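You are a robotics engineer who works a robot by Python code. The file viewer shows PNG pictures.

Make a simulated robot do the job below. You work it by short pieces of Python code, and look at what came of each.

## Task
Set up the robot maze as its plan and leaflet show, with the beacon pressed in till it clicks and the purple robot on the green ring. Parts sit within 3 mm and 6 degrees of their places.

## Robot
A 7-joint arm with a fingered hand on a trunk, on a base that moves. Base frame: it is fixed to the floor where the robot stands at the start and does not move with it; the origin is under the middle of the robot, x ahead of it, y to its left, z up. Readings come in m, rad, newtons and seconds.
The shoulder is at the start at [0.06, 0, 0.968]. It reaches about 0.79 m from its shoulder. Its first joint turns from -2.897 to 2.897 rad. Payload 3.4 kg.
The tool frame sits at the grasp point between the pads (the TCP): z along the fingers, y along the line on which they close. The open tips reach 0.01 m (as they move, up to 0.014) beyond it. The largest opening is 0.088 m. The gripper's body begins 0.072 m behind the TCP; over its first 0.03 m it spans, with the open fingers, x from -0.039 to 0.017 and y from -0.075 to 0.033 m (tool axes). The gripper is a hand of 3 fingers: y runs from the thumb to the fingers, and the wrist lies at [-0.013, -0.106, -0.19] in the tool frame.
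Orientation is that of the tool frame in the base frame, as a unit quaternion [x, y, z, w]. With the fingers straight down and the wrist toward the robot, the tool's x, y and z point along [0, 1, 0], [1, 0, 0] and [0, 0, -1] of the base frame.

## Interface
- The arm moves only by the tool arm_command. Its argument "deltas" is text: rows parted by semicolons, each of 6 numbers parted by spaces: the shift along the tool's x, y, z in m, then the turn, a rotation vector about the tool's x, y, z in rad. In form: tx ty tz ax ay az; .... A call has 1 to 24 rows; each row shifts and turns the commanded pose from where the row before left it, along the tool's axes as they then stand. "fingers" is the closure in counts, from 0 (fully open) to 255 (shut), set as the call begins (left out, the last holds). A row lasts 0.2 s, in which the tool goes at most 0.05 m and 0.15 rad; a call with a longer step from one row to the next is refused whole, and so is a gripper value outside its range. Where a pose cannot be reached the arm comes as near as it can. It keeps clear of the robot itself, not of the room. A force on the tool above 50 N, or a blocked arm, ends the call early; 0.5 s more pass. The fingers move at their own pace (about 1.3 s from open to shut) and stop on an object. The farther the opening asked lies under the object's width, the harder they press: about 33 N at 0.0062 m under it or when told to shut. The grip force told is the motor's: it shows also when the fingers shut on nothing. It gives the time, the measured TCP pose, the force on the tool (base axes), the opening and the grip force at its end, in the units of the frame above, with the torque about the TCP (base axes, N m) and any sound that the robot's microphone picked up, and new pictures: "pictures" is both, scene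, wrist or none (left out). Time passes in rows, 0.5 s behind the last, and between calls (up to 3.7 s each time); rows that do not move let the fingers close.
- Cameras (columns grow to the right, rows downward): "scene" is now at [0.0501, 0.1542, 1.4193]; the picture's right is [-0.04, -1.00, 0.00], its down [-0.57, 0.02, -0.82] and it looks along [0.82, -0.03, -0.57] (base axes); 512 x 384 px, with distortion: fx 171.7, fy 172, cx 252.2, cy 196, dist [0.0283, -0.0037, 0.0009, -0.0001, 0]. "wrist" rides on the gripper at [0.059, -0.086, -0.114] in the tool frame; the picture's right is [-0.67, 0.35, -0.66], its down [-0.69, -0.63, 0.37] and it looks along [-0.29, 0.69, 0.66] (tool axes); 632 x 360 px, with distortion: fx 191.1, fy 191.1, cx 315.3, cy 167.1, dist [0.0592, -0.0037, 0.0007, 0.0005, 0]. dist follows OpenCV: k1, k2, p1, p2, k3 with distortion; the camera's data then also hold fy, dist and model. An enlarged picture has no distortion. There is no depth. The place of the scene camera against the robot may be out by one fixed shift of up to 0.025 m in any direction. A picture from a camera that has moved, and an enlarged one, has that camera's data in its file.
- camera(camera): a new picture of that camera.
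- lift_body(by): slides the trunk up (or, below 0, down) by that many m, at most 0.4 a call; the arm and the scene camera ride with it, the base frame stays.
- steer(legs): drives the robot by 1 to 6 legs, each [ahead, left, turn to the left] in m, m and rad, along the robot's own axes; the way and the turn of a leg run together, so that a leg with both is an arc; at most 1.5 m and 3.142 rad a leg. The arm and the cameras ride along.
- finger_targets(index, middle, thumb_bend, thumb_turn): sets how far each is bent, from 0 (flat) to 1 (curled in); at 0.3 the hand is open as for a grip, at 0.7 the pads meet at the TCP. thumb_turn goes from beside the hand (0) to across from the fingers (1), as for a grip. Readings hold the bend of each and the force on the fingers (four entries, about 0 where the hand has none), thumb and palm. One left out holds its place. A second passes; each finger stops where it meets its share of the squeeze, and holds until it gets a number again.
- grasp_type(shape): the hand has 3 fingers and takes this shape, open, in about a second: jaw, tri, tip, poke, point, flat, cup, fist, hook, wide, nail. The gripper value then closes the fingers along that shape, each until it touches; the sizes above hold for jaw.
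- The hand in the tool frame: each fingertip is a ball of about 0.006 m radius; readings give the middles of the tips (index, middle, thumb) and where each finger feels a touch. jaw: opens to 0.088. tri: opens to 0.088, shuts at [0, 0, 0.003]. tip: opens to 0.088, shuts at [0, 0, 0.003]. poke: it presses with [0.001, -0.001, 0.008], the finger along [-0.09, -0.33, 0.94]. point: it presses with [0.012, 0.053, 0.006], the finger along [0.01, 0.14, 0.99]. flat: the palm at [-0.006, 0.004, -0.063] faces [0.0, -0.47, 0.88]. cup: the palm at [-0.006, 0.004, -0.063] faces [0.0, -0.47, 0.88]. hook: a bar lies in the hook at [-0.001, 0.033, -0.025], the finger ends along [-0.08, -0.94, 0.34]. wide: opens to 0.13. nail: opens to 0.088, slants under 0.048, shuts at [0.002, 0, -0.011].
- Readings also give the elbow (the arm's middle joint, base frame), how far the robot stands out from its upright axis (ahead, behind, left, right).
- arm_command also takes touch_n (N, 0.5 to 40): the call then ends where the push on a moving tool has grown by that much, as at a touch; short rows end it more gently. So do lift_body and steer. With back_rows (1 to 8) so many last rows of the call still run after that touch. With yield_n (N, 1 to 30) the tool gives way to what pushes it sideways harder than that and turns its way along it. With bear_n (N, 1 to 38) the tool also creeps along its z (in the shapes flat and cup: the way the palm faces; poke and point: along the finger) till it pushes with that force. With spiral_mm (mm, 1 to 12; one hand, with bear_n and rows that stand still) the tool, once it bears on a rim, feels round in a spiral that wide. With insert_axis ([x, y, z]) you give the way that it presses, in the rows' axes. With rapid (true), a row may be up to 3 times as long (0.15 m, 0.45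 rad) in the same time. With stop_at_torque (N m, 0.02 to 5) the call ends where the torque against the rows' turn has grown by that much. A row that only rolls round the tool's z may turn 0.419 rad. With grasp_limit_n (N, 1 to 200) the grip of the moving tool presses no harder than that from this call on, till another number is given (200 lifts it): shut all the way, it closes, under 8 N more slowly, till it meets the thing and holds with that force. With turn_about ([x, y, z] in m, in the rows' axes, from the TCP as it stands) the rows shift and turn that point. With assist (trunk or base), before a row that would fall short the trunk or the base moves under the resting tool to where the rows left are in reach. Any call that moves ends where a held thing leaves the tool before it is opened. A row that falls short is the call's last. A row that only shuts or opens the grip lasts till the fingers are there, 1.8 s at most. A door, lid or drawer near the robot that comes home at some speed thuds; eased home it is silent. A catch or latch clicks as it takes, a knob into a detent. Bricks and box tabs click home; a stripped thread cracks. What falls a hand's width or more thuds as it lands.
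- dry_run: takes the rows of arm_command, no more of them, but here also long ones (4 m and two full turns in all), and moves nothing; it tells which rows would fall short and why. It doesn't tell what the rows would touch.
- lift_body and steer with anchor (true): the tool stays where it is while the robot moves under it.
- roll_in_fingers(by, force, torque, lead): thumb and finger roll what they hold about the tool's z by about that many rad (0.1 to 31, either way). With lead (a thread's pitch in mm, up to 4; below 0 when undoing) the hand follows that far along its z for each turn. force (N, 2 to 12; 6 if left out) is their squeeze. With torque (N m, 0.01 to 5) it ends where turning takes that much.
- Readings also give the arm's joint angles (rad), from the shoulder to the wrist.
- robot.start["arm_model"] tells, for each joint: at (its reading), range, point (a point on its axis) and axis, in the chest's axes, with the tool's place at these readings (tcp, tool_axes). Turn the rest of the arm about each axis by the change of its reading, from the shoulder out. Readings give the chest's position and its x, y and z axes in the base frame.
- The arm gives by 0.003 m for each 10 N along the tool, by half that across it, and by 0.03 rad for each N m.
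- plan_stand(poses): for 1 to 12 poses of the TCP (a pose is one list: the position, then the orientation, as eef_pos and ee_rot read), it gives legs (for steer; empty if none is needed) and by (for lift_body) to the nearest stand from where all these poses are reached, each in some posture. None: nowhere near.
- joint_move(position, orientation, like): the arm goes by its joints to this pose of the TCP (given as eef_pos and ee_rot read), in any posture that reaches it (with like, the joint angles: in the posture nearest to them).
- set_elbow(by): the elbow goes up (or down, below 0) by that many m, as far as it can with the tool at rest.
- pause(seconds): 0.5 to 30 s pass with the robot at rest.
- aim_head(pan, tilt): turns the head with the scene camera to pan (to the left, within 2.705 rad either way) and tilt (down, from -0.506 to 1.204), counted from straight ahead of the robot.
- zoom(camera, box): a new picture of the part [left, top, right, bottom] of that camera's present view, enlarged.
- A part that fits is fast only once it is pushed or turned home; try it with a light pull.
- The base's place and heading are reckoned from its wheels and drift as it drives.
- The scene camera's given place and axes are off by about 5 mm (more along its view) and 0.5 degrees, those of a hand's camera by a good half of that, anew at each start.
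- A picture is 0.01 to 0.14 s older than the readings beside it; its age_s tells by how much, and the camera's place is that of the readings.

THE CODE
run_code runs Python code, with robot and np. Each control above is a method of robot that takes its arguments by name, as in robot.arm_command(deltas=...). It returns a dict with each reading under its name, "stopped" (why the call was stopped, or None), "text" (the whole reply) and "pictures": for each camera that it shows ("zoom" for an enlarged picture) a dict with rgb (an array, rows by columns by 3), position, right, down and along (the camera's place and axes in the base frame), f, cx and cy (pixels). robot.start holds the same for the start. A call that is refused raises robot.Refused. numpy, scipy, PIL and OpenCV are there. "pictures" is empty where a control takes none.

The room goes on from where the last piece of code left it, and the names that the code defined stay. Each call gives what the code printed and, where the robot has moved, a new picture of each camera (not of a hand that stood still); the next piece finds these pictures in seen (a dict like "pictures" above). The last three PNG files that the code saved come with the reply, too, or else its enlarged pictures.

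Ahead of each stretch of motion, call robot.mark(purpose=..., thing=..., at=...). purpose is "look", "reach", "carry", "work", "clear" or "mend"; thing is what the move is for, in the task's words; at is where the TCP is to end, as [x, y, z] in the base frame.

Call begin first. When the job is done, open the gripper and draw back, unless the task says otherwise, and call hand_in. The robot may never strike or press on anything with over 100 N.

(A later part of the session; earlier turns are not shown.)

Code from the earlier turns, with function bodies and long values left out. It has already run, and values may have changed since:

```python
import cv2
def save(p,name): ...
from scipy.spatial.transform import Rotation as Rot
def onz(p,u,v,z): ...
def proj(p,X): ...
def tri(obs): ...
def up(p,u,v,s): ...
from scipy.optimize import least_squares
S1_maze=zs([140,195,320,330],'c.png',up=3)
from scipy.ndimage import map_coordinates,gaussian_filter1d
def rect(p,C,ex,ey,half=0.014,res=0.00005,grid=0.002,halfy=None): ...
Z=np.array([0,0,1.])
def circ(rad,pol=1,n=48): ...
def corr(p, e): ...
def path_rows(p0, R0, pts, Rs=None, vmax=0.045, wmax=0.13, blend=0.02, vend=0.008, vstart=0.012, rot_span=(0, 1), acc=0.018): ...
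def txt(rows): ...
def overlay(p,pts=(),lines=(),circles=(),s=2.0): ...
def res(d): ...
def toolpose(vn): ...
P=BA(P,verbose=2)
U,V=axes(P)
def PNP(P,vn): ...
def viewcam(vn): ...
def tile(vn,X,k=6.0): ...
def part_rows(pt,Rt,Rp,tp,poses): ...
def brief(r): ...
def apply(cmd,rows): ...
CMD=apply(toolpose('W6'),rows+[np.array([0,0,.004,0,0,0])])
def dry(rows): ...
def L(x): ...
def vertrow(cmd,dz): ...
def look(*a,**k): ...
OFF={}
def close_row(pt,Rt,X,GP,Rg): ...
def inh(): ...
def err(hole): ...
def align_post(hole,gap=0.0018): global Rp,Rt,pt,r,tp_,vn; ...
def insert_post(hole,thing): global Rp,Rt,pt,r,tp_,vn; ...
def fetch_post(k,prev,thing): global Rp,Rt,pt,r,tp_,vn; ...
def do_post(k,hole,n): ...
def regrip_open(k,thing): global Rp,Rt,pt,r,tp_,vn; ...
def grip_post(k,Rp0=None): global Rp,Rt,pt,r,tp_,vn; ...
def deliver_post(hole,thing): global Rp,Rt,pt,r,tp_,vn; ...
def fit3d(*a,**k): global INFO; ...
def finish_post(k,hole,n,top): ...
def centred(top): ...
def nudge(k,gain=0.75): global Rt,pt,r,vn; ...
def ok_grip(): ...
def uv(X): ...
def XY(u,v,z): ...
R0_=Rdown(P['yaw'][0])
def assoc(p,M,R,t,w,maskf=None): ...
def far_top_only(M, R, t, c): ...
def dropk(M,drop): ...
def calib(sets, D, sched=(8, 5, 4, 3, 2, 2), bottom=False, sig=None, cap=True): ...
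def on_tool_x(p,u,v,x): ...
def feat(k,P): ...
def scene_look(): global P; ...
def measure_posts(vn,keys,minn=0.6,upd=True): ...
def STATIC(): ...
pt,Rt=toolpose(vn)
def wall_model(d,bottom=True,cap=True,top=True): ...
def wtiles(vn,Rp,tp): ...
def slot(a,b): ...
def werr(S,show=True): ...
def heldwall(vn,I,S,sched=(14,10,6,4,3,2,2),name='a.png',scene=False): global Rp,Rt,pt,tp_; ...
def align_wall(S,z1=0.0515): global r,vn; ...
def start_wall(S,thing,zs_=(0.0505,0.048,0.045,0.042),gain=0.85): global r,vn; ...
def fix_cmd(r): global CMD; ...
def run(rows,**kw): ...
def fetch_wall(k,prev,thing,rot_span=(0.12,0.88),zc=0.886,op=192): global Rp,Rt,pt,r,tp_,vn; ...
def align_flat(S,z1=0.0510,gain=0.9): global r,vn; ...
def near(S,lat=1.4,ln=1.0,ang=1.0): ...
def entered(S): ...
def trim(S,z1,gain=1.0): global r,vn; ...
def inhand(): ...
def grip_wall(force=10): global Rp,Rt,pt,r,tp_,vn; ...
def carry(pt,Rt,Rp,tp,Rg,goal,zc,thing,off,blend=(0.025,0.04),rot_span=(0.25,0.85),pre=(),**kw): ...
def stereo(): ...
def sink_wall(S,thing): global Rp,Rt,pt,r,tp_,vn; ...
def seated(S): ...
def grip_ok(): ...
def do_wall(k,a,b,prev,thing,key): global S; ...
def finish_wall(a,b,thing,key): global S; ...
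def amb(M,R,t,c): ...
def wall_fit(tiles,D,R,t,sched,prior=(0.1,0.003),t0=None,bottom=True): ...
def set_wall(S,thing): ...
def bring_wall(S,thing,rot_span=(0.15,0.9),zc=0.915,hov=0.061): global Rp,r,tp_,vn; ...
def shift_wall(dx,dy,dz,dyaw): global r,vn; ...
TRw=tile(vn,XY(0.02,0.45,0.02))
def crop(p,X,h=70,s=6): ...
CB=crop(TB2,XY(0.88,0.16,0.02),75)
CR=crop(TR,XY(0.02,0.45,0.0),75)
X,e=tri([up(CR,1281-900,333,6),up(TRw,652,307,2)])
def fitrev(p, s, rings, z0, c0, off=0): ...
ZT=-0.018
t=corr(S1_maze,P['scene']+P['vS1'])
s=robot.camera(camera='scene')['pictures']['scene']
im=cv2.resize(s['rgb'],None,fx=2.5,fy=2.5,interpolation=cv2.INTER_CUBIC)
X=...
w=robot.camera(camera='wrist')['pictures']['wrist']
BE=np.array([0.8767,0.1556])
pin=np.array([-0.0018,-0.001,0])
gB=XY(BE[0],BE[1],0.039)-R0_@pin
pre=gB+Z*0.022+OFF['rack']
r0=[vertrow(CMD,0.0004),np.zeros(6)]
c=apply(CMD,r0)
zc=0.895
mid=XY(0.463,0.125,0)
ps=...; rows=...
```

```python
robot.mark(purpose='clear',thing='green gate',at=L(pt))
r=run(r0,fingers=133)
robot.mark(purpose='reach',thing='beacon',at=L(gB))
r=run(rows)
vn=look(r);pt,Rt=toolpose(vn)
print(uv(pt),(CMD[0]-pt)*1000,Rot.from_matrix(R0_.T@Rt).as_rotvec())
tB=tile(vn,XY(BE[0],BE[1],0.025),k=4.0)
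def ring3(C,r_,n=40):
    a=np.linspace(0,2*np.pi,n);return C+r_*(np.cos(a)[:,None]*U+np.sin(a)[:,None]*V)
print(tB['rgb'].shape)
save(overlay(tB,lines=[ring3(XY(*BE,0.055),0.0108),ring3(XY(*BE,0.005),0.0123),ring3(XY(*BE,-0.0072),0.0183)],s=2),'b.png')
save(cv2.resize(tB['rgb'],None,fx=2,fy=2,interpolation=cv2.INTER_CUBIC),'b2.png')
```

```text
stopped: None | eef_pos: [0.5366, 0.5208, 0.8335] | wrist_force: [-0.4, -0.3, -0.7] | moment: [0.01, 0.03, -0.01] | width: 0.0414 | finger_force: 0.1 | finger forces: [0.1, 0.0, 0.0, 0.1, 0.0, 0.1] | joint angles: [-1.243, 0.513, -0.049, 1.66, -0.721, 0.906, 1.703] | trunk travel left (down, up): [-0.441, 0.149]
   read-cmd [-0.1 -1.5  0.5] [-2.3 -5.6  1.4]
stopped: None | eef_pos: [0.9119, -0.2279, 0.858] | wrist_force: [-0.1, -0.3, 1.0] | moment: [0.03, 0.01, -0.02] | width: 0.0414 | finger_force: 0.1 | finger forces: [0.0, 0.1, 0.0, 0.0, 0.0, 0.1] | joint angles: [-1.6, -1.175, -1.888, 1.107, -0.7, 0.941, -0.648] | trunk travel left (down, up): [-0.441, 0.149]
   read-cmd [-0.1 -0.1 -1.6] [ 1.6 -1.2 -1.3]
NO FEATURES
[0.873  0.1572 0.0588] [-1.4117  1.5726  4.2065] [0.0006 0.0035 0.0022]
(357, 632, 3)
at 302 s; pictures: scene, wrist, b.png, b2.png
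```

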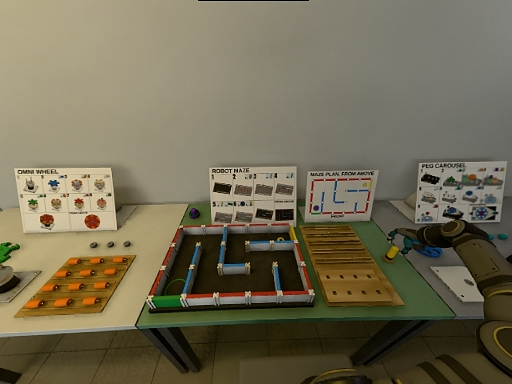

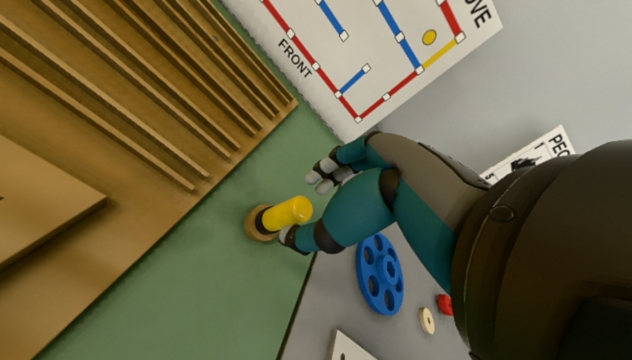

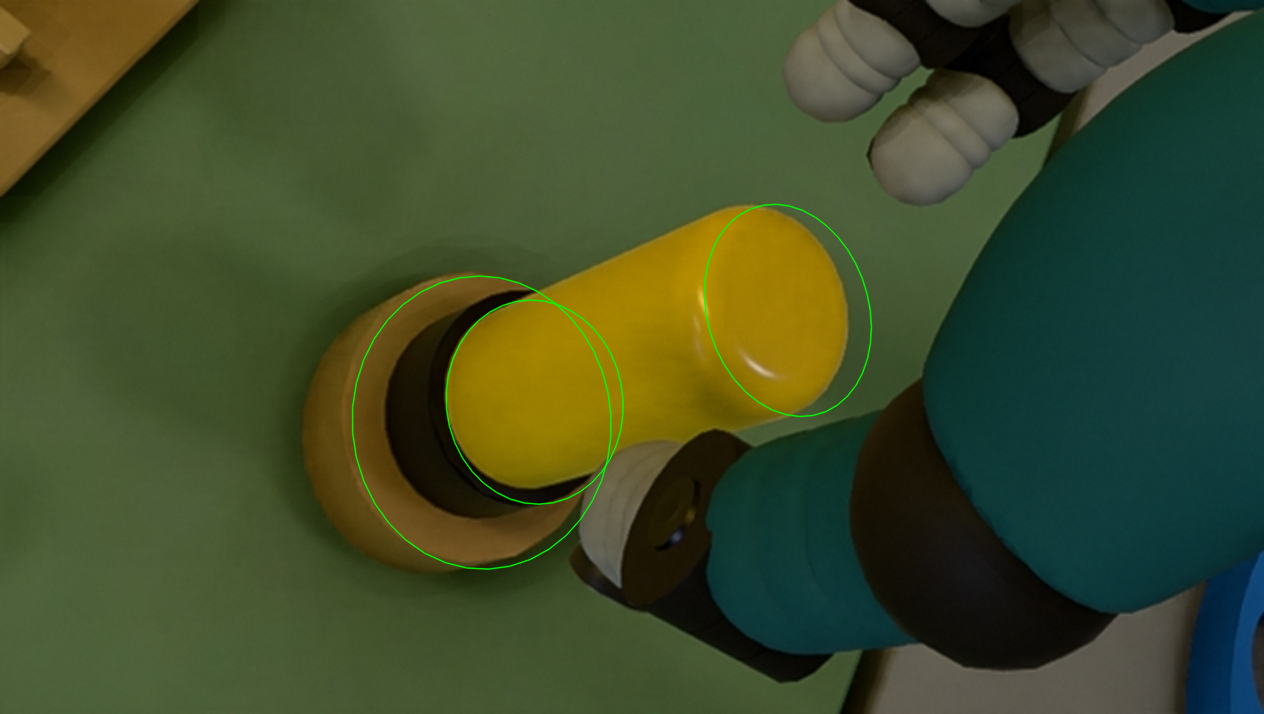

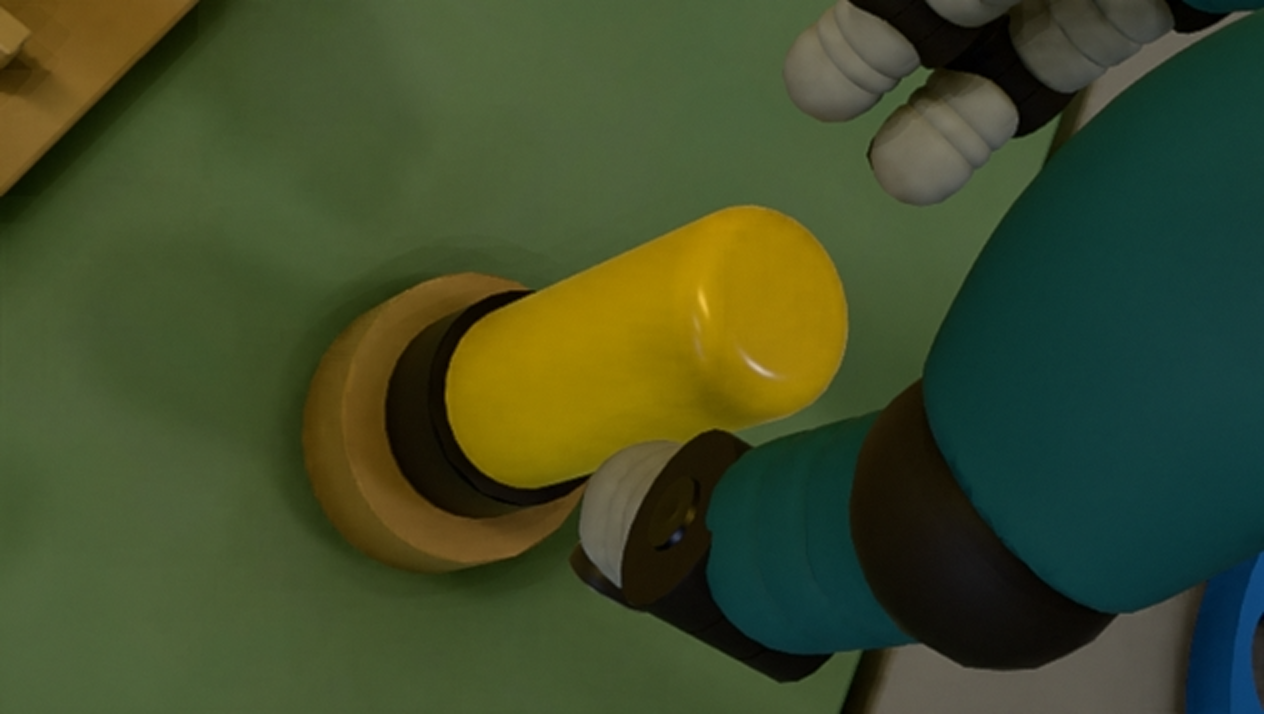

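```python
rings=dict(pb=([(303,435),(312,380),(335,335),(310,480),(340,535),(385,565),(430,574)],-0.0185,0.0183,'0',None),
 ptop=([(342,420),(350,372),(375,325),(420,288),(470,273),(515,283),(346,465),(365,510),(400,548),(460,567),(515,556),(560,520)],-0.007,0.0183,None,'pb'),
 cb=([(386,415),(393,370),(420,332),(393,460),(420,497),(460,516),(490,518)],-0.007,0.0123,'ptop',None),
 ct=([(430,390),(438,350),(465,312),(505,293),(436,435),(462,478),(495,498),(525,505)],0.005,0.0123,None,'cb'),
 yb=([(446,390),(455,350),(480,317),(452,430),(475,465),(505,484),(530,488)],0.005,0.0108,'ct',None))
for z0 in (-0.0185,-0.0165):
    cB,zB,rB=fitrev(tB,2,rings,z0,BE)
print(r['text'])
```

```text
centre [0.8753 0.155 ] rms 0.0002291781537339579
   pb -0.0185 0.0181
   ptop -0.0075 0.0181
   cb -0.0074 0.0127
   ct 0.0049 0.0127
   yb 0.0049 0.0108
centre [0.8746 0.1542] rms 0.0002268188302336503
   pb -0.0165 0.0179
   ptop -0.0056 0.0179
   cb -0.0056 0.0126
   ct 0.0067 0.0126
   yb 0.0067 0.0107
t: 302.2
eef_pos: [0.9119, -0.2279, 0.858]
ee_rot: [0.602, 0.799, 0.001, 0.0]
wrist_force: [-0.1, -0.3, 1.0]
moment: [0.03, 0.01, -0.02]
width: 0.0414
finger_force: 0.1
shape: jaw
bend: [0.5, 0.51, 0.52, 1.0]
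finger forces: [0.0, 0.1, 0.0, 0.0, 0.0, 0.1]
fingertips: [[0.0047, 0.0265, 0.0038], [-0.0103, 0.0269, 0.0031], [0.0002, -0.0281, 0.0031]]
joint angles: [-1.6, -1.175, -1.888, 1.107, -0.7, 0.941, -0.648]
elbow: [0.5178, -0.1675, 1.0597]
joints allow a turn about the tool's z of: [2.269, -0.349]
trunk travel left (down, up): [-0.441, 0.149]
robot x, y, heading: [0.353, 0.0357, 0.287]
stands out: [0.515, 0.256, 0.257, 0.476]
chest position: [0.3544, 0.0351, 0.9684]
chest axes: [[0.9587, 0.2845, 0.0005], [-0.2845, 0.9587, 0.0004], [-0.0003, -0.0005, 1.0]]
head pan, tilt: [-0.037, 0.613]
at 302 s; pictures: none, as the robot has not moved
```

```python
cB=np.array([0.8751,0.1547]);pin=np.array([-0.002,-0.001,0])
gB=XY(*cB,0.039)-Rt@pin
d=gB-pt
rows,ps=path_rows(CMD[0],CMD[1],[CMD[0]+d],None,vstart=0.009,acc=0.004,vend=0.004)
robot.mark(purpose='reach',thing='beacon',at=L(gB))
r=run(rows+[])
r=run([np.zeros(6)],fingers=255,grasp_limit_n=15)
print(r['fingertips'] if 'fingertips' in r else '')
vn=look(r);pt,Rt=toolpose(vn)
print(uv(pt),(CMD[0]-pt)*1000,Rot.from_matrix(R0_.T@Rt).as_rotvec())
tB=tile(vn,XY(*cB,0.02),k=4.0)
save(overlay(tB,lines=[ring3(XY(*cB,0.052),0.0108),ring3(XY(*cB,0.005),0.0127),ring3(XY(*cB,-0.0072),0.0181)],s=2),'b.png')
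```

```text
stopped: None | eef_pos: [0.9107, -0.2292, 0.8394] | wrist_force: [-0.2, 0.8, -0.5] | moment: [0.03, 0.03, -0.01] | width: 0.0414 | finger_force: 0.1 | finger forces: [0.0, 0.0, 0.0, 0.1, 0.0, 0.0] | joint angles: [-1.587, -1.199, -1.902, 1.138, -0.712, 0.901, -0.654] | trunk travel left (down, up): [-0.441, 0.149]
   read-cmd [ 0.1 -0.8 -0.4] [ 1.6 -1.2 -1.3]
stopped: None | eef_pos: [0.9107, -0.2289, 0.8397] | wrist_force: [-0.2, 0.0, 0.8] | mean force: [0.25, 0.03, 0.24] | moment: [0.01, 0.02, -0.03] | width: 0.0109 | finger_force: 10.9 | finger forces: [7.8, 3.9, 0.0, 0.0, 9.9, 0.1] | joint angles: [-1.587, -1.199, -1.902, 1.14, -0.712, 0.901, -0.653] | trunk travel left (down, up): [-0.441, 0.149]
   read-cmd [ 0.1 -0.5 -0.1] [ 4.4 -0.8 -1.3]
[[0.0051, 0.0105, 0.0042], [-0.008, 0.0134, 0.003], [-0.0002, -0.0147, 0.0034]]
NO FEATURES
[0.8723 0.1546 0.0408] [-0.0879  1.1196  2.3877] [0.0006 0.0031 0.0027]
at 305 s; pictures: scene, wrist, b.png
```

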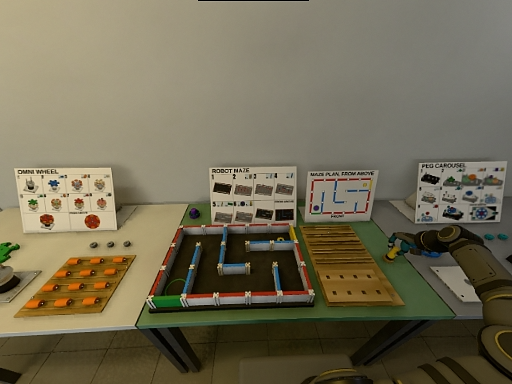

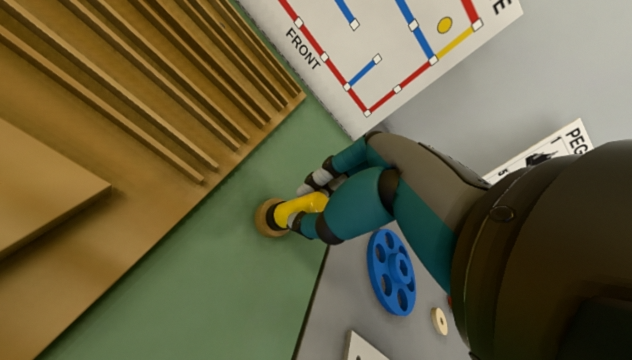

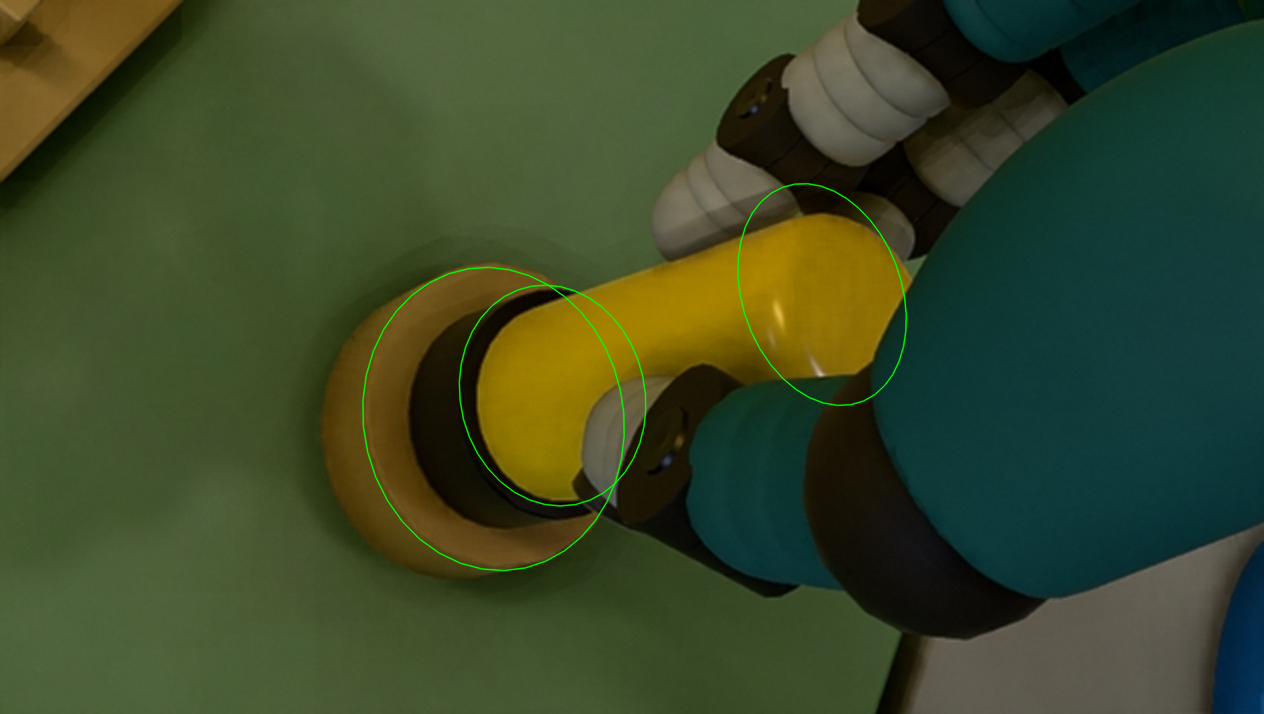

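```python
sv=scene_look()
tS=tile(sv,XY(*cB,0.03),k=6.0)
q=crop(tS,XY(*cB,0.03),h=110)
save(overlay(q,lines=[ring3(XY(*cB,0.052),0.0108),ring3(XY(*cB,0.005),0.0127),ring3(XY(*cB,-0.0072),0.0181)],s=4),'b1.png')
tB=tile(vn,XY(*cB,0.02),k=5.0)
save(cv2.resize(tB['rgb'],None,fx=2,fy=2,interpolation=cv2.INTER_CUBIC),'b2.png')
```

```text
S155 ['P00', 'P01', 'P02', 'P10', 'P20', 'P30', 'P40', 'P43', 'P50', 'P51', 'P52', 'P53'] res 0.9 e [-0.4  0.2  0.2 -0.  -0.   0. ] sd [0.54 0.55 0.25]
at 305 s; pictures: b1.png, b2.png
```

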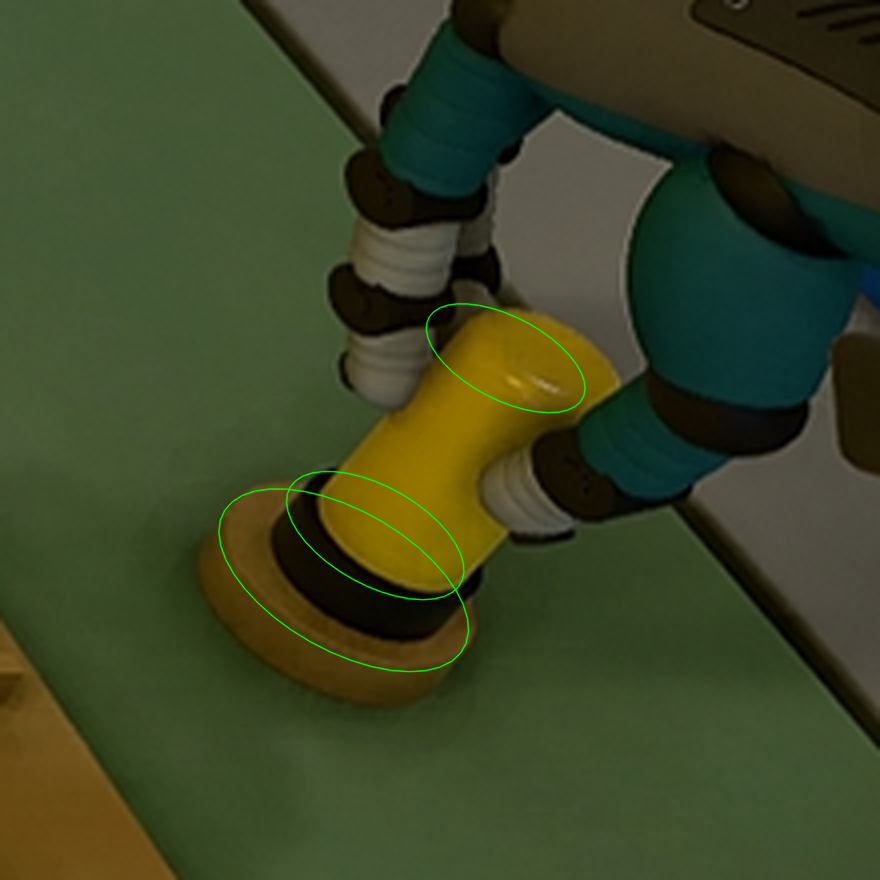

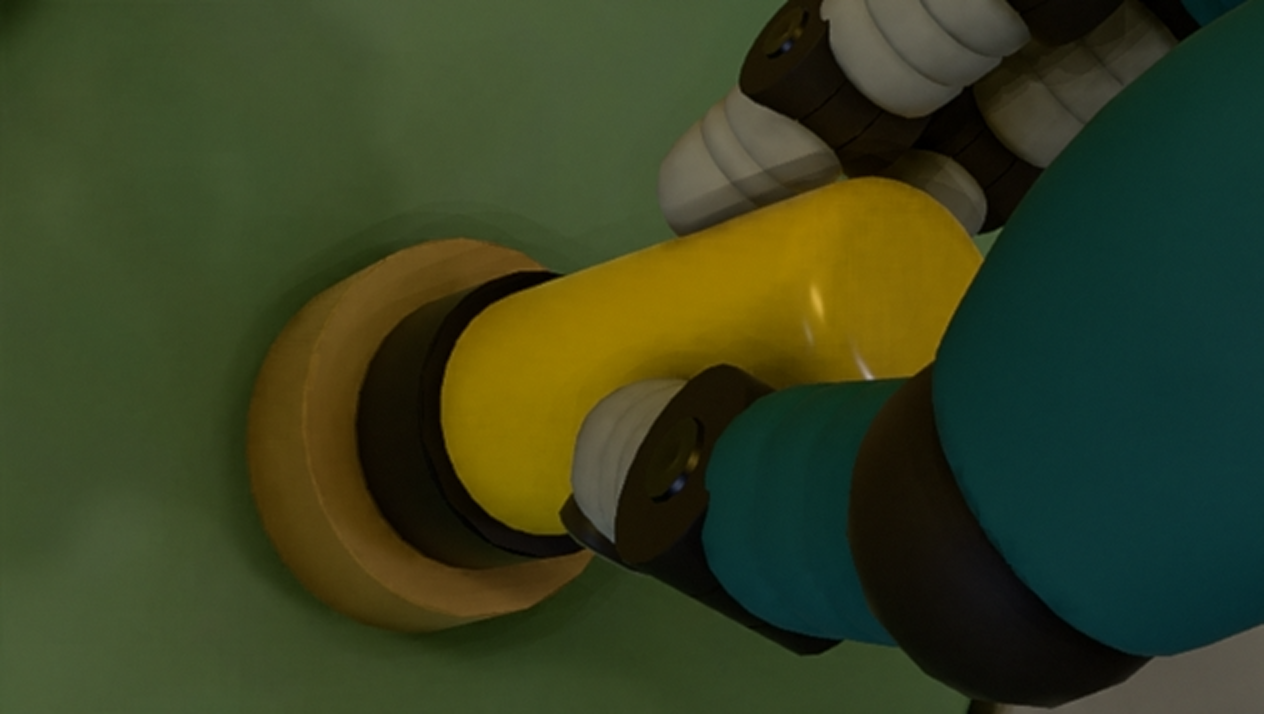

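```python
r=robot.pause(seconds=1.0);print(r['text'])
tB2=tile(vn,XY(*cB,0.02),k=5.0)
save(cv2.resize(tB2['rgb'],None,fx=2,fy=2,interpolation=cv2.INTER_CUBIC),'b2.png')
```

```text
t: 305.9
eef_pos: [0.9108, -0.2289, 0.8397]
ee_rot: [0.602, 0.799, 0.002, -0.001]
wrist_force: [1.3, 1.1, 0.3]
mean force: [0.54, 0.59, 0.17]
moment: [0.02, 0.0, 0.0]
width: 0.0107
finger_force: 10.2
shape: jaw
bend: [0.65, 0.64, 0.63, 1.0]
finger forces: [8.1, 4.0, 0.0, 0.1, 9.8, 0.0]
fingertips: [[0.0056, 0.0081, 0.0033], [-0.0097, 0.0125, 0.0036], [-0.0002, -0.0147, 0.0034]]
touch: [[0.002, 0.0069, 0.0054], [-0.0082, 0.0089, 0.0028], [-0.0023, -0.0115, 0.0031]]
joint angles: [-1.587, -1.199, -1.902, 1.14, -0.712, 0.901, -0.653]
elbow: [0.5173, -0.1738, 1.0537]
trunk travel left (down, up): [-0.441, 0.149]
robot x, y, heading: [0.353, 0.0357, 0.287]
stands out: [0.504, 0.256, 0.257, 0.476]
chest position: [0.3544, 0.0352, 0.9684]
chest axes: [[0.9587, 0.2845, 0.0004], [-0.2845, 0.9587, 0.0003], [-0.0003, -0.0004, 1.0]]
head pan, tilt: [-0.037, 0.613]
at 306 s; pictures: scene, wrist, b2.png
```

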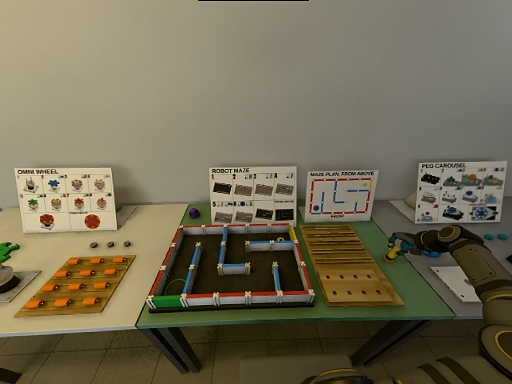

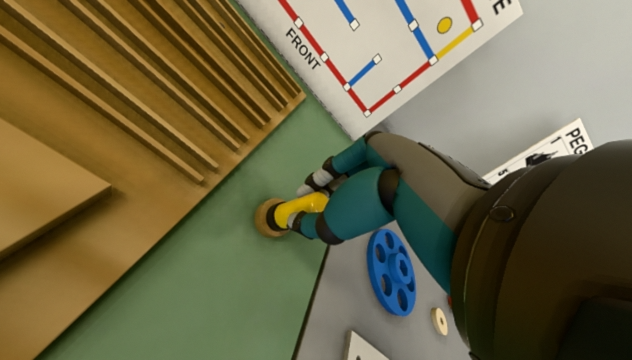

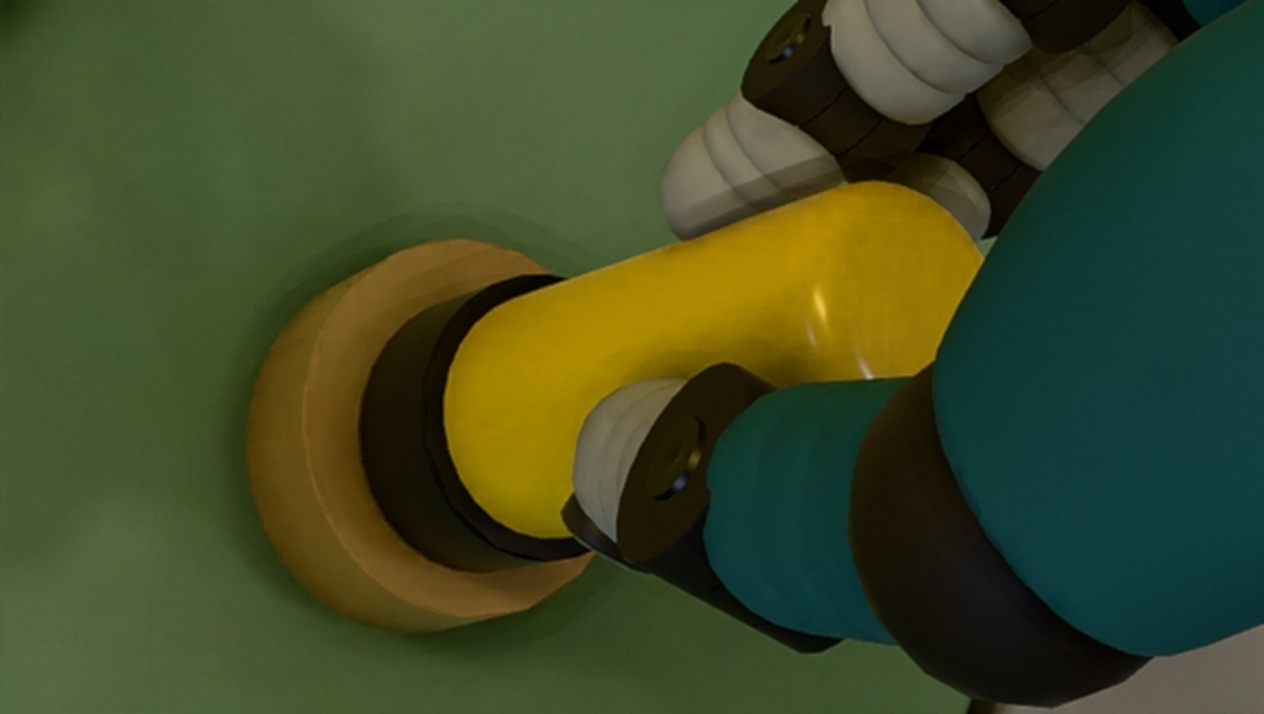

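```python
def frame(a):
    a=a/np.linalg.norm(a);e1=U-a*(U@a);e1/=np.linalg.norm(e1);return e1,np.cross(a,e1),a
BM=dict(rings=[(0.0,0.0127,'k'),(0.0123,0.0108,'y')],sil=[(0.016,0.054,0.0108,'y'),(0.002,0.010,0.0127,'k')])
def revpts(t,a,cp,BM):
    e1,e2,a=frame(a);X=[];T=[];K=[]
    for z,rr,k in BM['rings']:
        for th in np.arange(72)*2*np.pi/72:
            n=np.cos(th)*e1+np.sin(th)*e2;x=t+a*z+rr*n;d=cp-x;d-=a*(d@a)
            if n@d/np.linalg.norm(d)>0.1:X.append((z,rr,th));T.append(0);K.append(k)
    d=cp-t;dx,dy=d@e1,d@e2;D=np.hypot(dx,dy);th0=np.arctan2(dy,dx)
    for z0,z1,rr,k in BM['sil']:
        for sg in (1,-1):
            for z in np.arange(z0,z1,0.001):X.append((z,rr,th0+sg*np.arccos(rr/D)));T.append(1);K.append(k)
    return np.array(X),np.array(T),np.array(K)
def rev3(t,a,X):
    e1,e2,a=frame(a);return t+X[:,:1]*a+X[:,1:2]*(np.cos(X[:,2:3])*e1+np.sin(X[:,2:3])*e2)
def yel(c):return (np.minimum(c[...,0],c[...,1]*1.25)-2.2*c[...,2])/(c.sum(-1)/3+30)
def fitbody(tiles,t,a,BM=BM,sched=(20,14,8,5,3,3),prior=(0.1,0.003),cls=yel,thr=0.7,show=True):
    t0,a0=t.copy(),a.copy();ims=[cv2.GaussianBlur(p['rgb'].astype(np.float32),(0,0),0.5) for p in tiles]
    for w in sched:
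        data=[]
        for p,im in zip(tiles,ims):
            X,T,K=revpts(t,a,p['position'],BM);A=proj(p,rev3(t,a,X));X2=X+np.where(T[:,None]==1,[0.0005,0,0],[0,0,0.02]);tn=proj(p,rev3(t,a,X2))-A;tn/=np.linalg.norm(tn,axis=1)[:,None];n=np.stack([-tn[:,1],tn[:,0]],1)
            out=np.where(T[:,None]==1,proj(p,rev3(t,a,X+[0,0.0005,0]))-A,proj(p,rev3(t,a,X+[-0.0005,0.0003,0]))-A);n*=np.sign((n*out).sum(1))[:,None]
            ts=np.arange(-w-3,w+3.01,0.25);g=0
            for o in (-1.5,0,1.5):
                Q=A[:,None,:]+ts[None,:,None]*n[:,None,:]+o*tn[:,None,:];g=g+cv2.remap(im,Q[...,0].astype(np.float32),Q[...,1].astype(np.float32),cv2.INTER_CUBIC)/3
            gg=np.linalg.norm(gaussian_filter1d(g/130,2,axis=1,order=1),axis=2)*4;m=12
            c=gg[:,m:-m];pk=(c>gg[:,m-1:-m-1])&(c>=gg[:,m+1:len(ts)-m+1])&(c>0.025)
            gi,go=g[:,:-2*m],g[:,2*m:]
            oky=(cls(gi)>thr)&(cls(go)<thr);okk=(gi.mean(-1)<40)&(go.mean(-1)>gi.mean(-1)+4)
            pk&=np.where((K=='k')[:,None],okk,oky)
            sc=np.where(pk,np.minimum(c,0.25)*np.exp(-(ts[m:-m]/(0.7*w))**2/2),0);k=sc.argmax(1)+m;ok=sc.max(1)>0;ar=np.arange(len(k))
            y0,y1,y2=gg[ar,k-1],gg[ar,k],gg[ar,k+1];off=ts[k]+0.25*0.5*(y0-y2)/(y0-2*y1+y2-1e-9)
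            data.append((p,X[ok],(A+off[:,None]*n)[ok],n[ok]))
        e1,e2,_=frame(a)
        def un(x):a2=a+x[0]*e1+x[1]*e2;return t+x[2:],a2/np.linalg.norm(a2)
        def res(x):
            t2,a2=un(x);return np.concatenate([((proj(p,rev3(t2,a2,X))-q)*n).sum(1) for p,X,q,n in data if len(X)]+[(a2-a0)/prior[0],(t2-t0)/prior[1]])
        def rho(z):
            c=max(0.5,w/5)**2;o=np.stack([c*np.log1p(z/c),1/(1+z/c),-1/c/(1+z/c)**2]);o[0,-6:]=z[-6:];o[1,-6:]=1;o[2,-6:]=0;return o
        s_=least_squares(res,np.zeros(5),x_scale=[.01]*2+[.001]*3,loss=rho);t,a=un(s_.x)
    e=s_.fun[:-6];print('fit med',np.median(np.abs(e)).round(2),'n',[len(d[1]) for d in data],'inl',(np.abs(e)<0.8).sum())
    if show:
        for i,(p,X,q,n) in enumerate(data):
            im=overlay(p,s=2.0);Xa=revpts(t,a,p['position'],BM)[0]
            for b in (proj(p,rev3(t,a,Xa))+.5)*2-.5:cv2.circle(im,(int(b[0]*16),int(b[1]*16)),20,(255,0,255),-1,cv2.LINE_AA,4)
            for b in (q+.5)*2-.5:cv2.circle(im,(int(b[0]*16),int(b[1]*16)),14,(0,255,255),-1,cv2.LINE_AA,4)
            save(im,f'f{i}.png')
    return t,a
tS=tile(sv,XY(*cB,0.03),k=6.0)
a0=Z+0.05*U-0.03*V
tb,ab=fitbody([tB2,tS],XY(*cB,-0.0068),a0/np.linalg.norm(a0))
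def report(tb,ab):
    s_=((pt+Rt[:,2]*0.0035-tb)@Rt[:,2])/(ab@Rt[:,2])
    print('base',uv(tb),'axis',np.round([ab@U,ab@V],3),'at tips (tool)',(Rt.T@(tb+s_*ab-pt)*1000).round(1),'height',round(s_,4),'axis tool',(Rt.T@ab).round(3))
report(tb,ab)
```

```text
fit med 0.21 n [116, 132] inl 231
base [ 0.8747  0.1528 -0.0032] axis [ 0.017 -0.064] at tips (tool) [-3.2 -4.4  3.5] height 0.0406 axis tool [-0.014 -0.064 -0.998]
at 306 s; pictures: f0.png, f1.png
```

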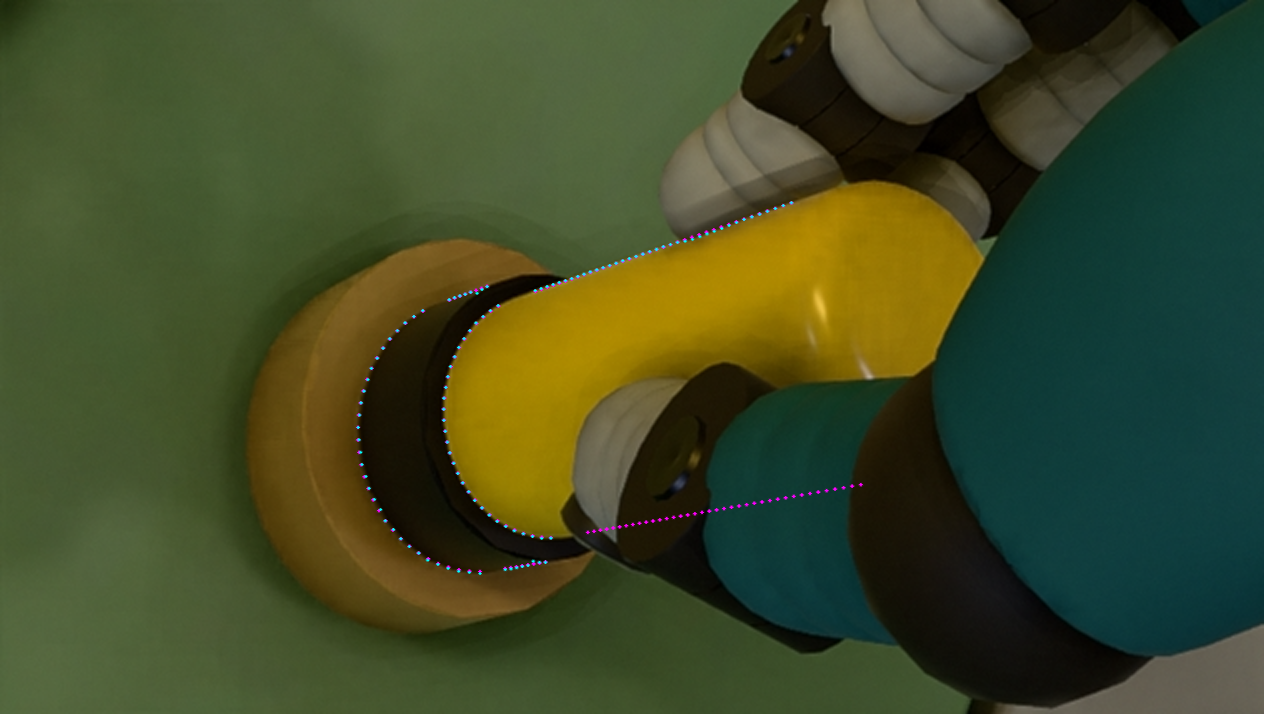

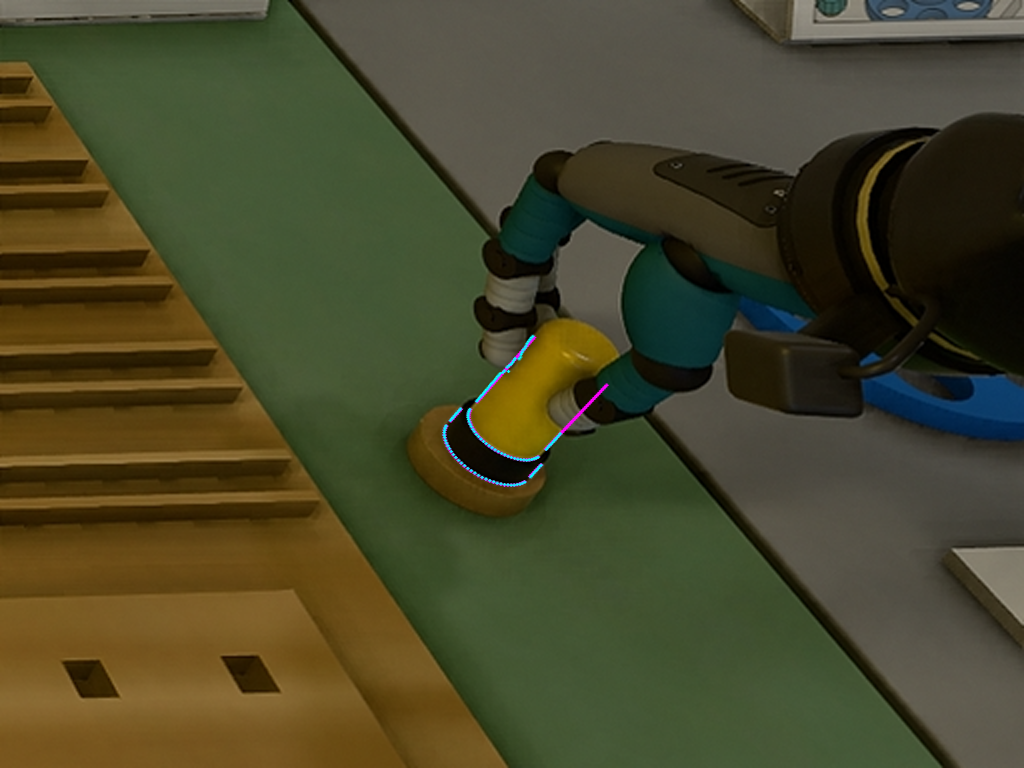

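```python
d=U*0.0032+V*0.0027
robot.mark(purpose='mend',thing='beacon',at=L(pt+d))
w=np.r_[CMD[1].T@d/2,0,0,0]
r=run([np.zeros(6),w,w],fingers=155)
vn=look(r);pt,Rt=toolpose(vn)
print(uv(pt),(CMD[0]-pt)*1000,Rot.from_matrix(R0_.T@Rt).as_rotvec())
tB=tile(vn,XY(*cB,0.02),k=5.0)
tb,ab=fitbody([tB],XY(*cB,-0.0072),Z,prior=(0.1,0.002));report(tb,ab)
```

```text
stopped: None | eef_pos: [0.9145, -0.2294, 0.8391] | wrist_force: [0.2, 0.1, -0.3] | moment: [0.02, -0.02, -0.02] | width: 0.0322 | finger_force: 0.1 | finger forces: [0.0, 0.0, 0.0, 0.0, 0.0, 0.0] | joint angles: [-1.607, -1.21, -1.904, 1.103, -0.712, 0.915, -0.661] | trunk travel left (down, up): [-0.441, 0.149]
   read-cmd [ 0.4  1.3 -0.7] [ 4.4 -0.8 -1.3]
NO FEATURES
[0.8763 0.1577 0.0398] [-0.7571  1.7394  3.417 ] [0.0011 0.0028 0.0027]
fit med 0.25 n [128] inl 112
base [ 0.8759  0.1538 -0.0061] axis [-0.008 -0.012] at tips (tool) [ 0.7 -4.4  3.5] height 0.0424 axis tool [ 0.011 -0.013 -1.   ]
at 308 s; pictures: scene, wrist, f0.png
```

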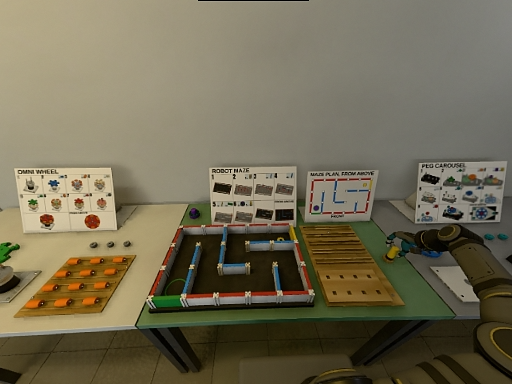

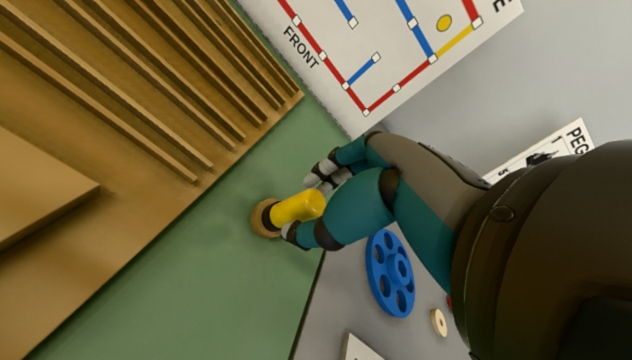

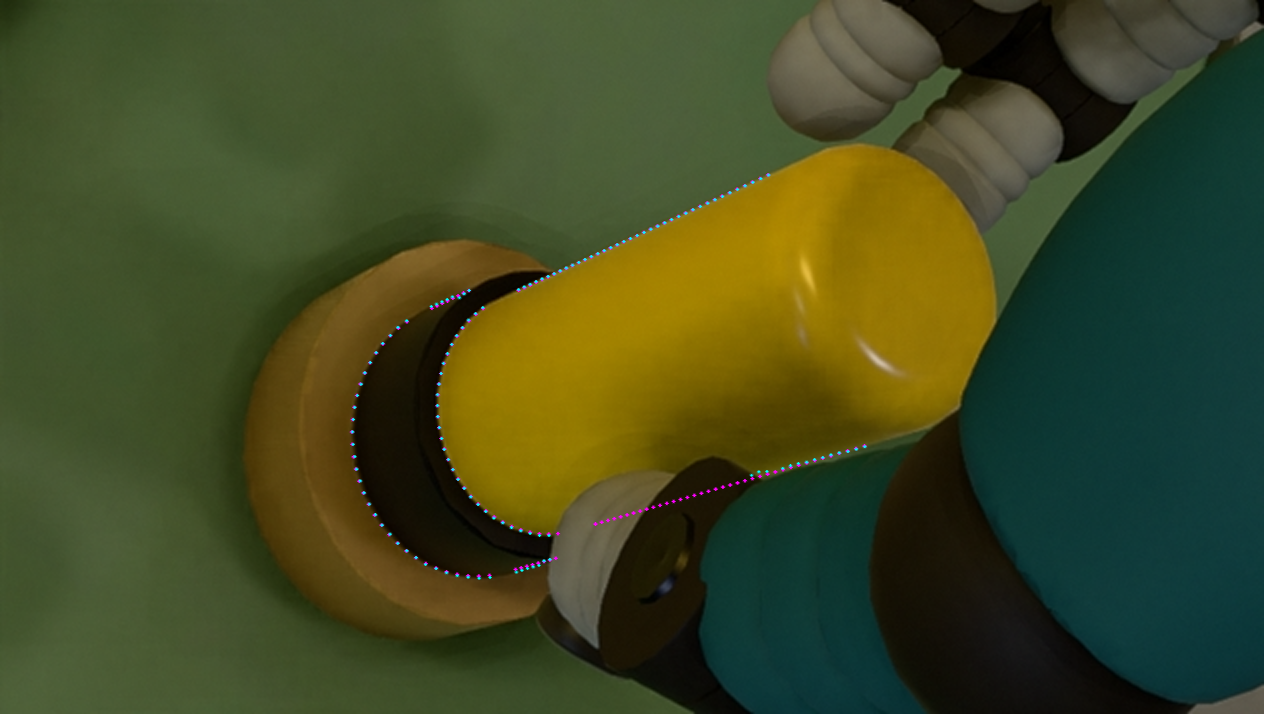

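```python
robot.mark(purpose='reach',thing='beacon',at=L(pt))
r=run([np.zeros(6)],fingers=255,grasp_limit_n=12)
print([l for l in r['text'].split('\n') if l.startswith(('touch','fingertips'))])
vn=look(r);pt,Rt=toolpose(vn)
print(uv(pt),(CMD[0]-pt)*1000,Rot.from_matrix(R0_.T@Rt).as_rotvec())
tB=tile(vn,XY(*cB,0.02),k=5.0)
tb,ab=fitbody([tB],XY(0.876,0.1543,-0.0072),Z,prior=(0.1,0.001));report(tb,ab)
```

```text
stopped: None | eef_pos: [0.9146, -0.2293, 0.8394] | wrist_force: [0.2, 0.1, -0.4] | mean force: [-0.01, 0.13, 0.01] | moment: [0.0, 0.03, 0.0] | width: 0.0106 | finger_force: 11.4 | finger forces: [8.5, 4.1, 0.1, 0.1, 12.6, 0.0] | joint angles: [-1.607, -1.21, -1.904, 1.103, -0.712, 0.913, -0.661] | trunk travel left (down, up): [-0.441, 0.149]
   read-cmd [ 0.5  1.4 -0.4] [ 4.4 -0.8 -1.3]
['fingertips: [[0.0048, 0.0136, 0.0045], [-0.0098, 0.0124, 0.0039], [-0.0003, -0.0137, 0.0033]]', 'touch: [[0.0037, 0.0103, 0.0041], [-0.0068, 0.0079, 0.0038], [0.0003, -0.0108, 0.0027]]']
NO FEATURES
[0.8764 0.1579 0.04  ] [-0.9233  1.7877  3.247 ] [0.0005 0.0024 0.0029]
fit med 0.23 n [116] inl 107
base [ 0.8762  0.1546 -0.0048] axis [-0.02   0.001] at tips (tool) [ 1.  -3.3  3.5] height 0.0413 axis tool [ 0.022 -0.    -1.   ]
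at 309 s; pictures: scene, wrist, f0.png
```

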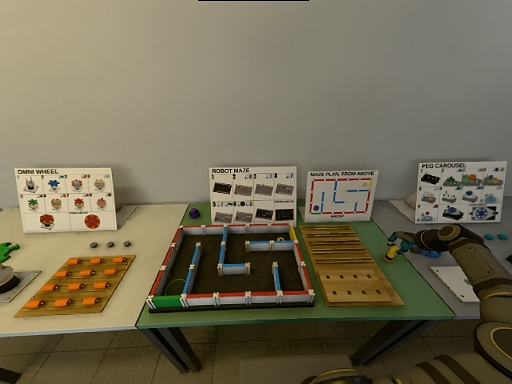

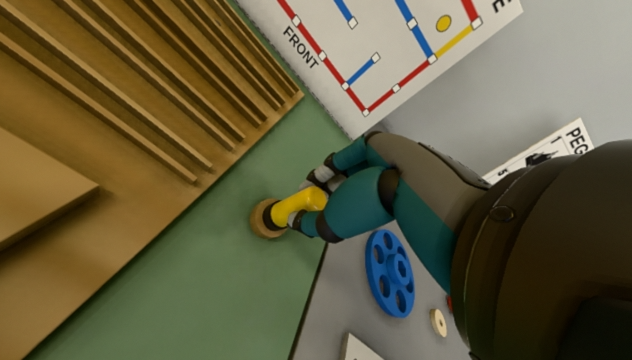

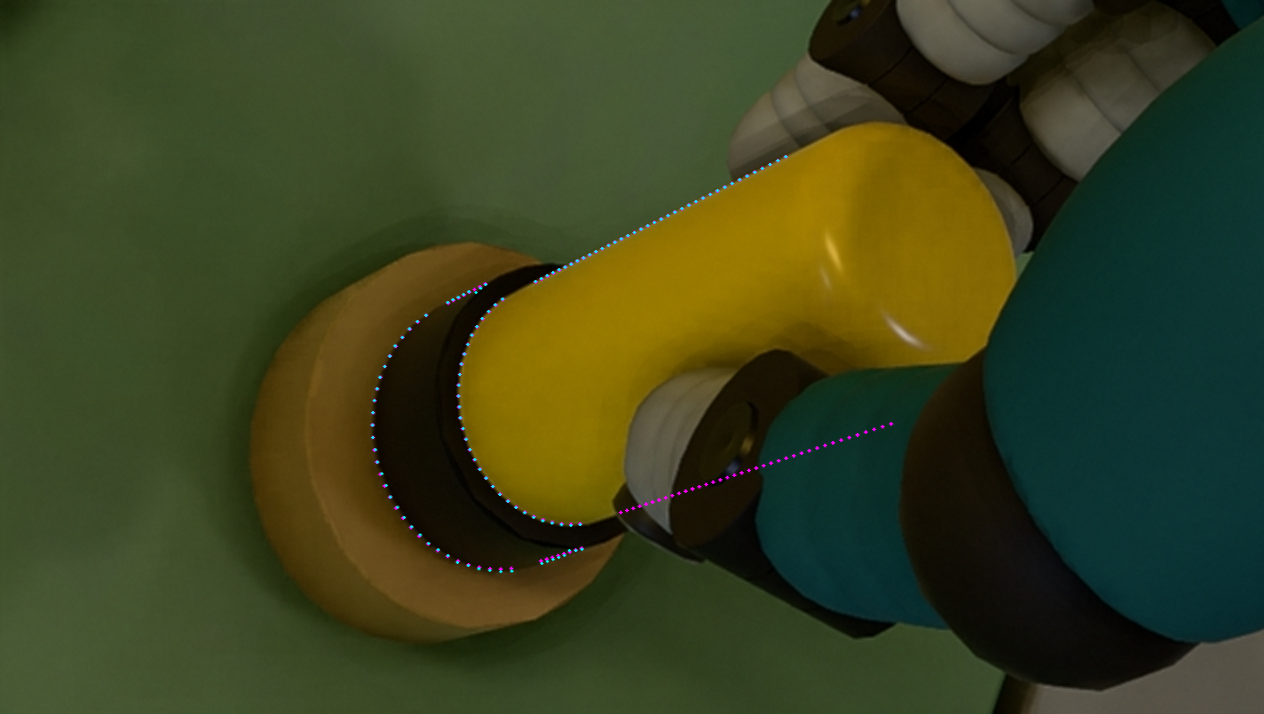

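```python
BH=feat('bh',P);print(uv(BH))
inB=Rt.T@(tb-pt);print(inB)
goal=BH+Z*0.0155
pg=goal-Rt@inB;tg=pg+OFF['maze']+np.array([0,0,0.0006])
zc=0.93
r0=[vertrow(CMD,d) for d in (0.005,0.010)];c=apply(CMD,r0)
rows,ps=path_rows(c[0],c[1],[np.r_[c[0][:2],zc],np.r_[tg[:2],zc],tg],R0_,blend=[0.05,0.04],vstart=0.018,acc=0.014,vend=0.006)
rows=r0+rows;print(len(rows));print(np.array([uv(p) for p in ps]));dry(rows)
robot.mark(purpose='carry',thing='beacon',at=L(pg));r=run(rows)
print([l for l in r['text'].split('\n') if l.startswith(('touch','fingertips'))])
vn=look(r);pt,Rt=toolpose(vn)
print(uv(pt),(CMD[0]-pt)*1000,Rot.from_matrix(R0_.T@Rt).as_rotvec())
sv=scene_look()
tB=tile(vn,pt+Rt@inB+Z*0.012,k=5.0);tS=tile(sv,pt+Rt@inB+Z*0.02,k=6.0)
tb,ab=fitbody([tB,tS],pt+Rt@inB,Z,prior=(0.1,0.002));report(tb,ab)
```

```text
[0.4506 0.2503 0.    ]
[ 0.0001 -0.0032  0.0448]
17
[[0.8744 0.1575 0.0759]
 [0.8708 0.1583 0.1068]
 [0.8384 0.1658 0.1323]
 [0.7955 0.1757 0.1334]
 [0.7526 0.1856 0.1334]
 [0.7096 0.1955 0.1334]
 [0.6666 0.2055 0.1334]
 [0.6237 0.2154 0.1334]
 [0.5807 0.2253 0.1334]
 [0.5377 0.2352 0.1334]
 [0.4947 0.2452 0.1334]
 [0.4562 0.2541 0.1191]
 [0.4497 0.2556 0.087 ]
 [0.4497 0.2556 0.0674]
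 [0.4497 0.2556 0.0615]]
stopped: None | eef_pos: [0.892, 0.204, 0.859] | wrist_force: [0.9, 0.2, -0.7] | moment: [0.01, 0.03, 0.04] | width: 0.01 | finger_force: 11.9 | finger forces: [9.3, 3.6, 0.0, 0.0, 12.1, 0.0] | joint angles: [-2.349, -0.543, -2.19, 1.826, -0.997, 0.475, 0.74] | trunk travel left (down, up): [-0.441, 0.149]
   read-cmd [ 1.3 -0.5  0.8] [ 1.6 -1.2 -1.3]
['fingertips: [[0.0048, 0.0136, 0.0045], [-0.0098, 0.0109, 0.0037], [0.0009, -0.0137, 0.0025]]', 'touch: [[0.0037, 0.0096, 0.0041], [-0.0082, 0.0082, 0.0037], [0.0009, -0.0098, 0.0036]]']
W158 ['P33', 'P43', 'P52', 'bh', 'q42'] res 1.3 e [-0.3  3.4  1.9  0.5 -0.9  0.9] sd [0.24 0.22 0.11]
[0.4524 0.2573 0.0602] [-2.3704  2.1194  1.3638] [-0.001   0.0004  0.003 ]
S159 ['P00', 'P01', 'P02', 'P03', 'P10', 'P20', 'P30', 'P33', 'P40', 'P50', 'P51', 'P52'] res 0.7 e [-0.5  0.   0.1 -0.1  0.   0.1] sd [0.54 0.54 0.27]
fit med 0.2 n [79, 101] inl 161
base [0.4528 0.2549 0.013 ] axis [-0.019  0.017] at tips (tool) [ 0.4 -1.6  3.5] height 0.0437 axis tool [ 0.02   0.018 -1.   ]
at 313 s; pictures: scene, wrist, f0.png, f1.png
```

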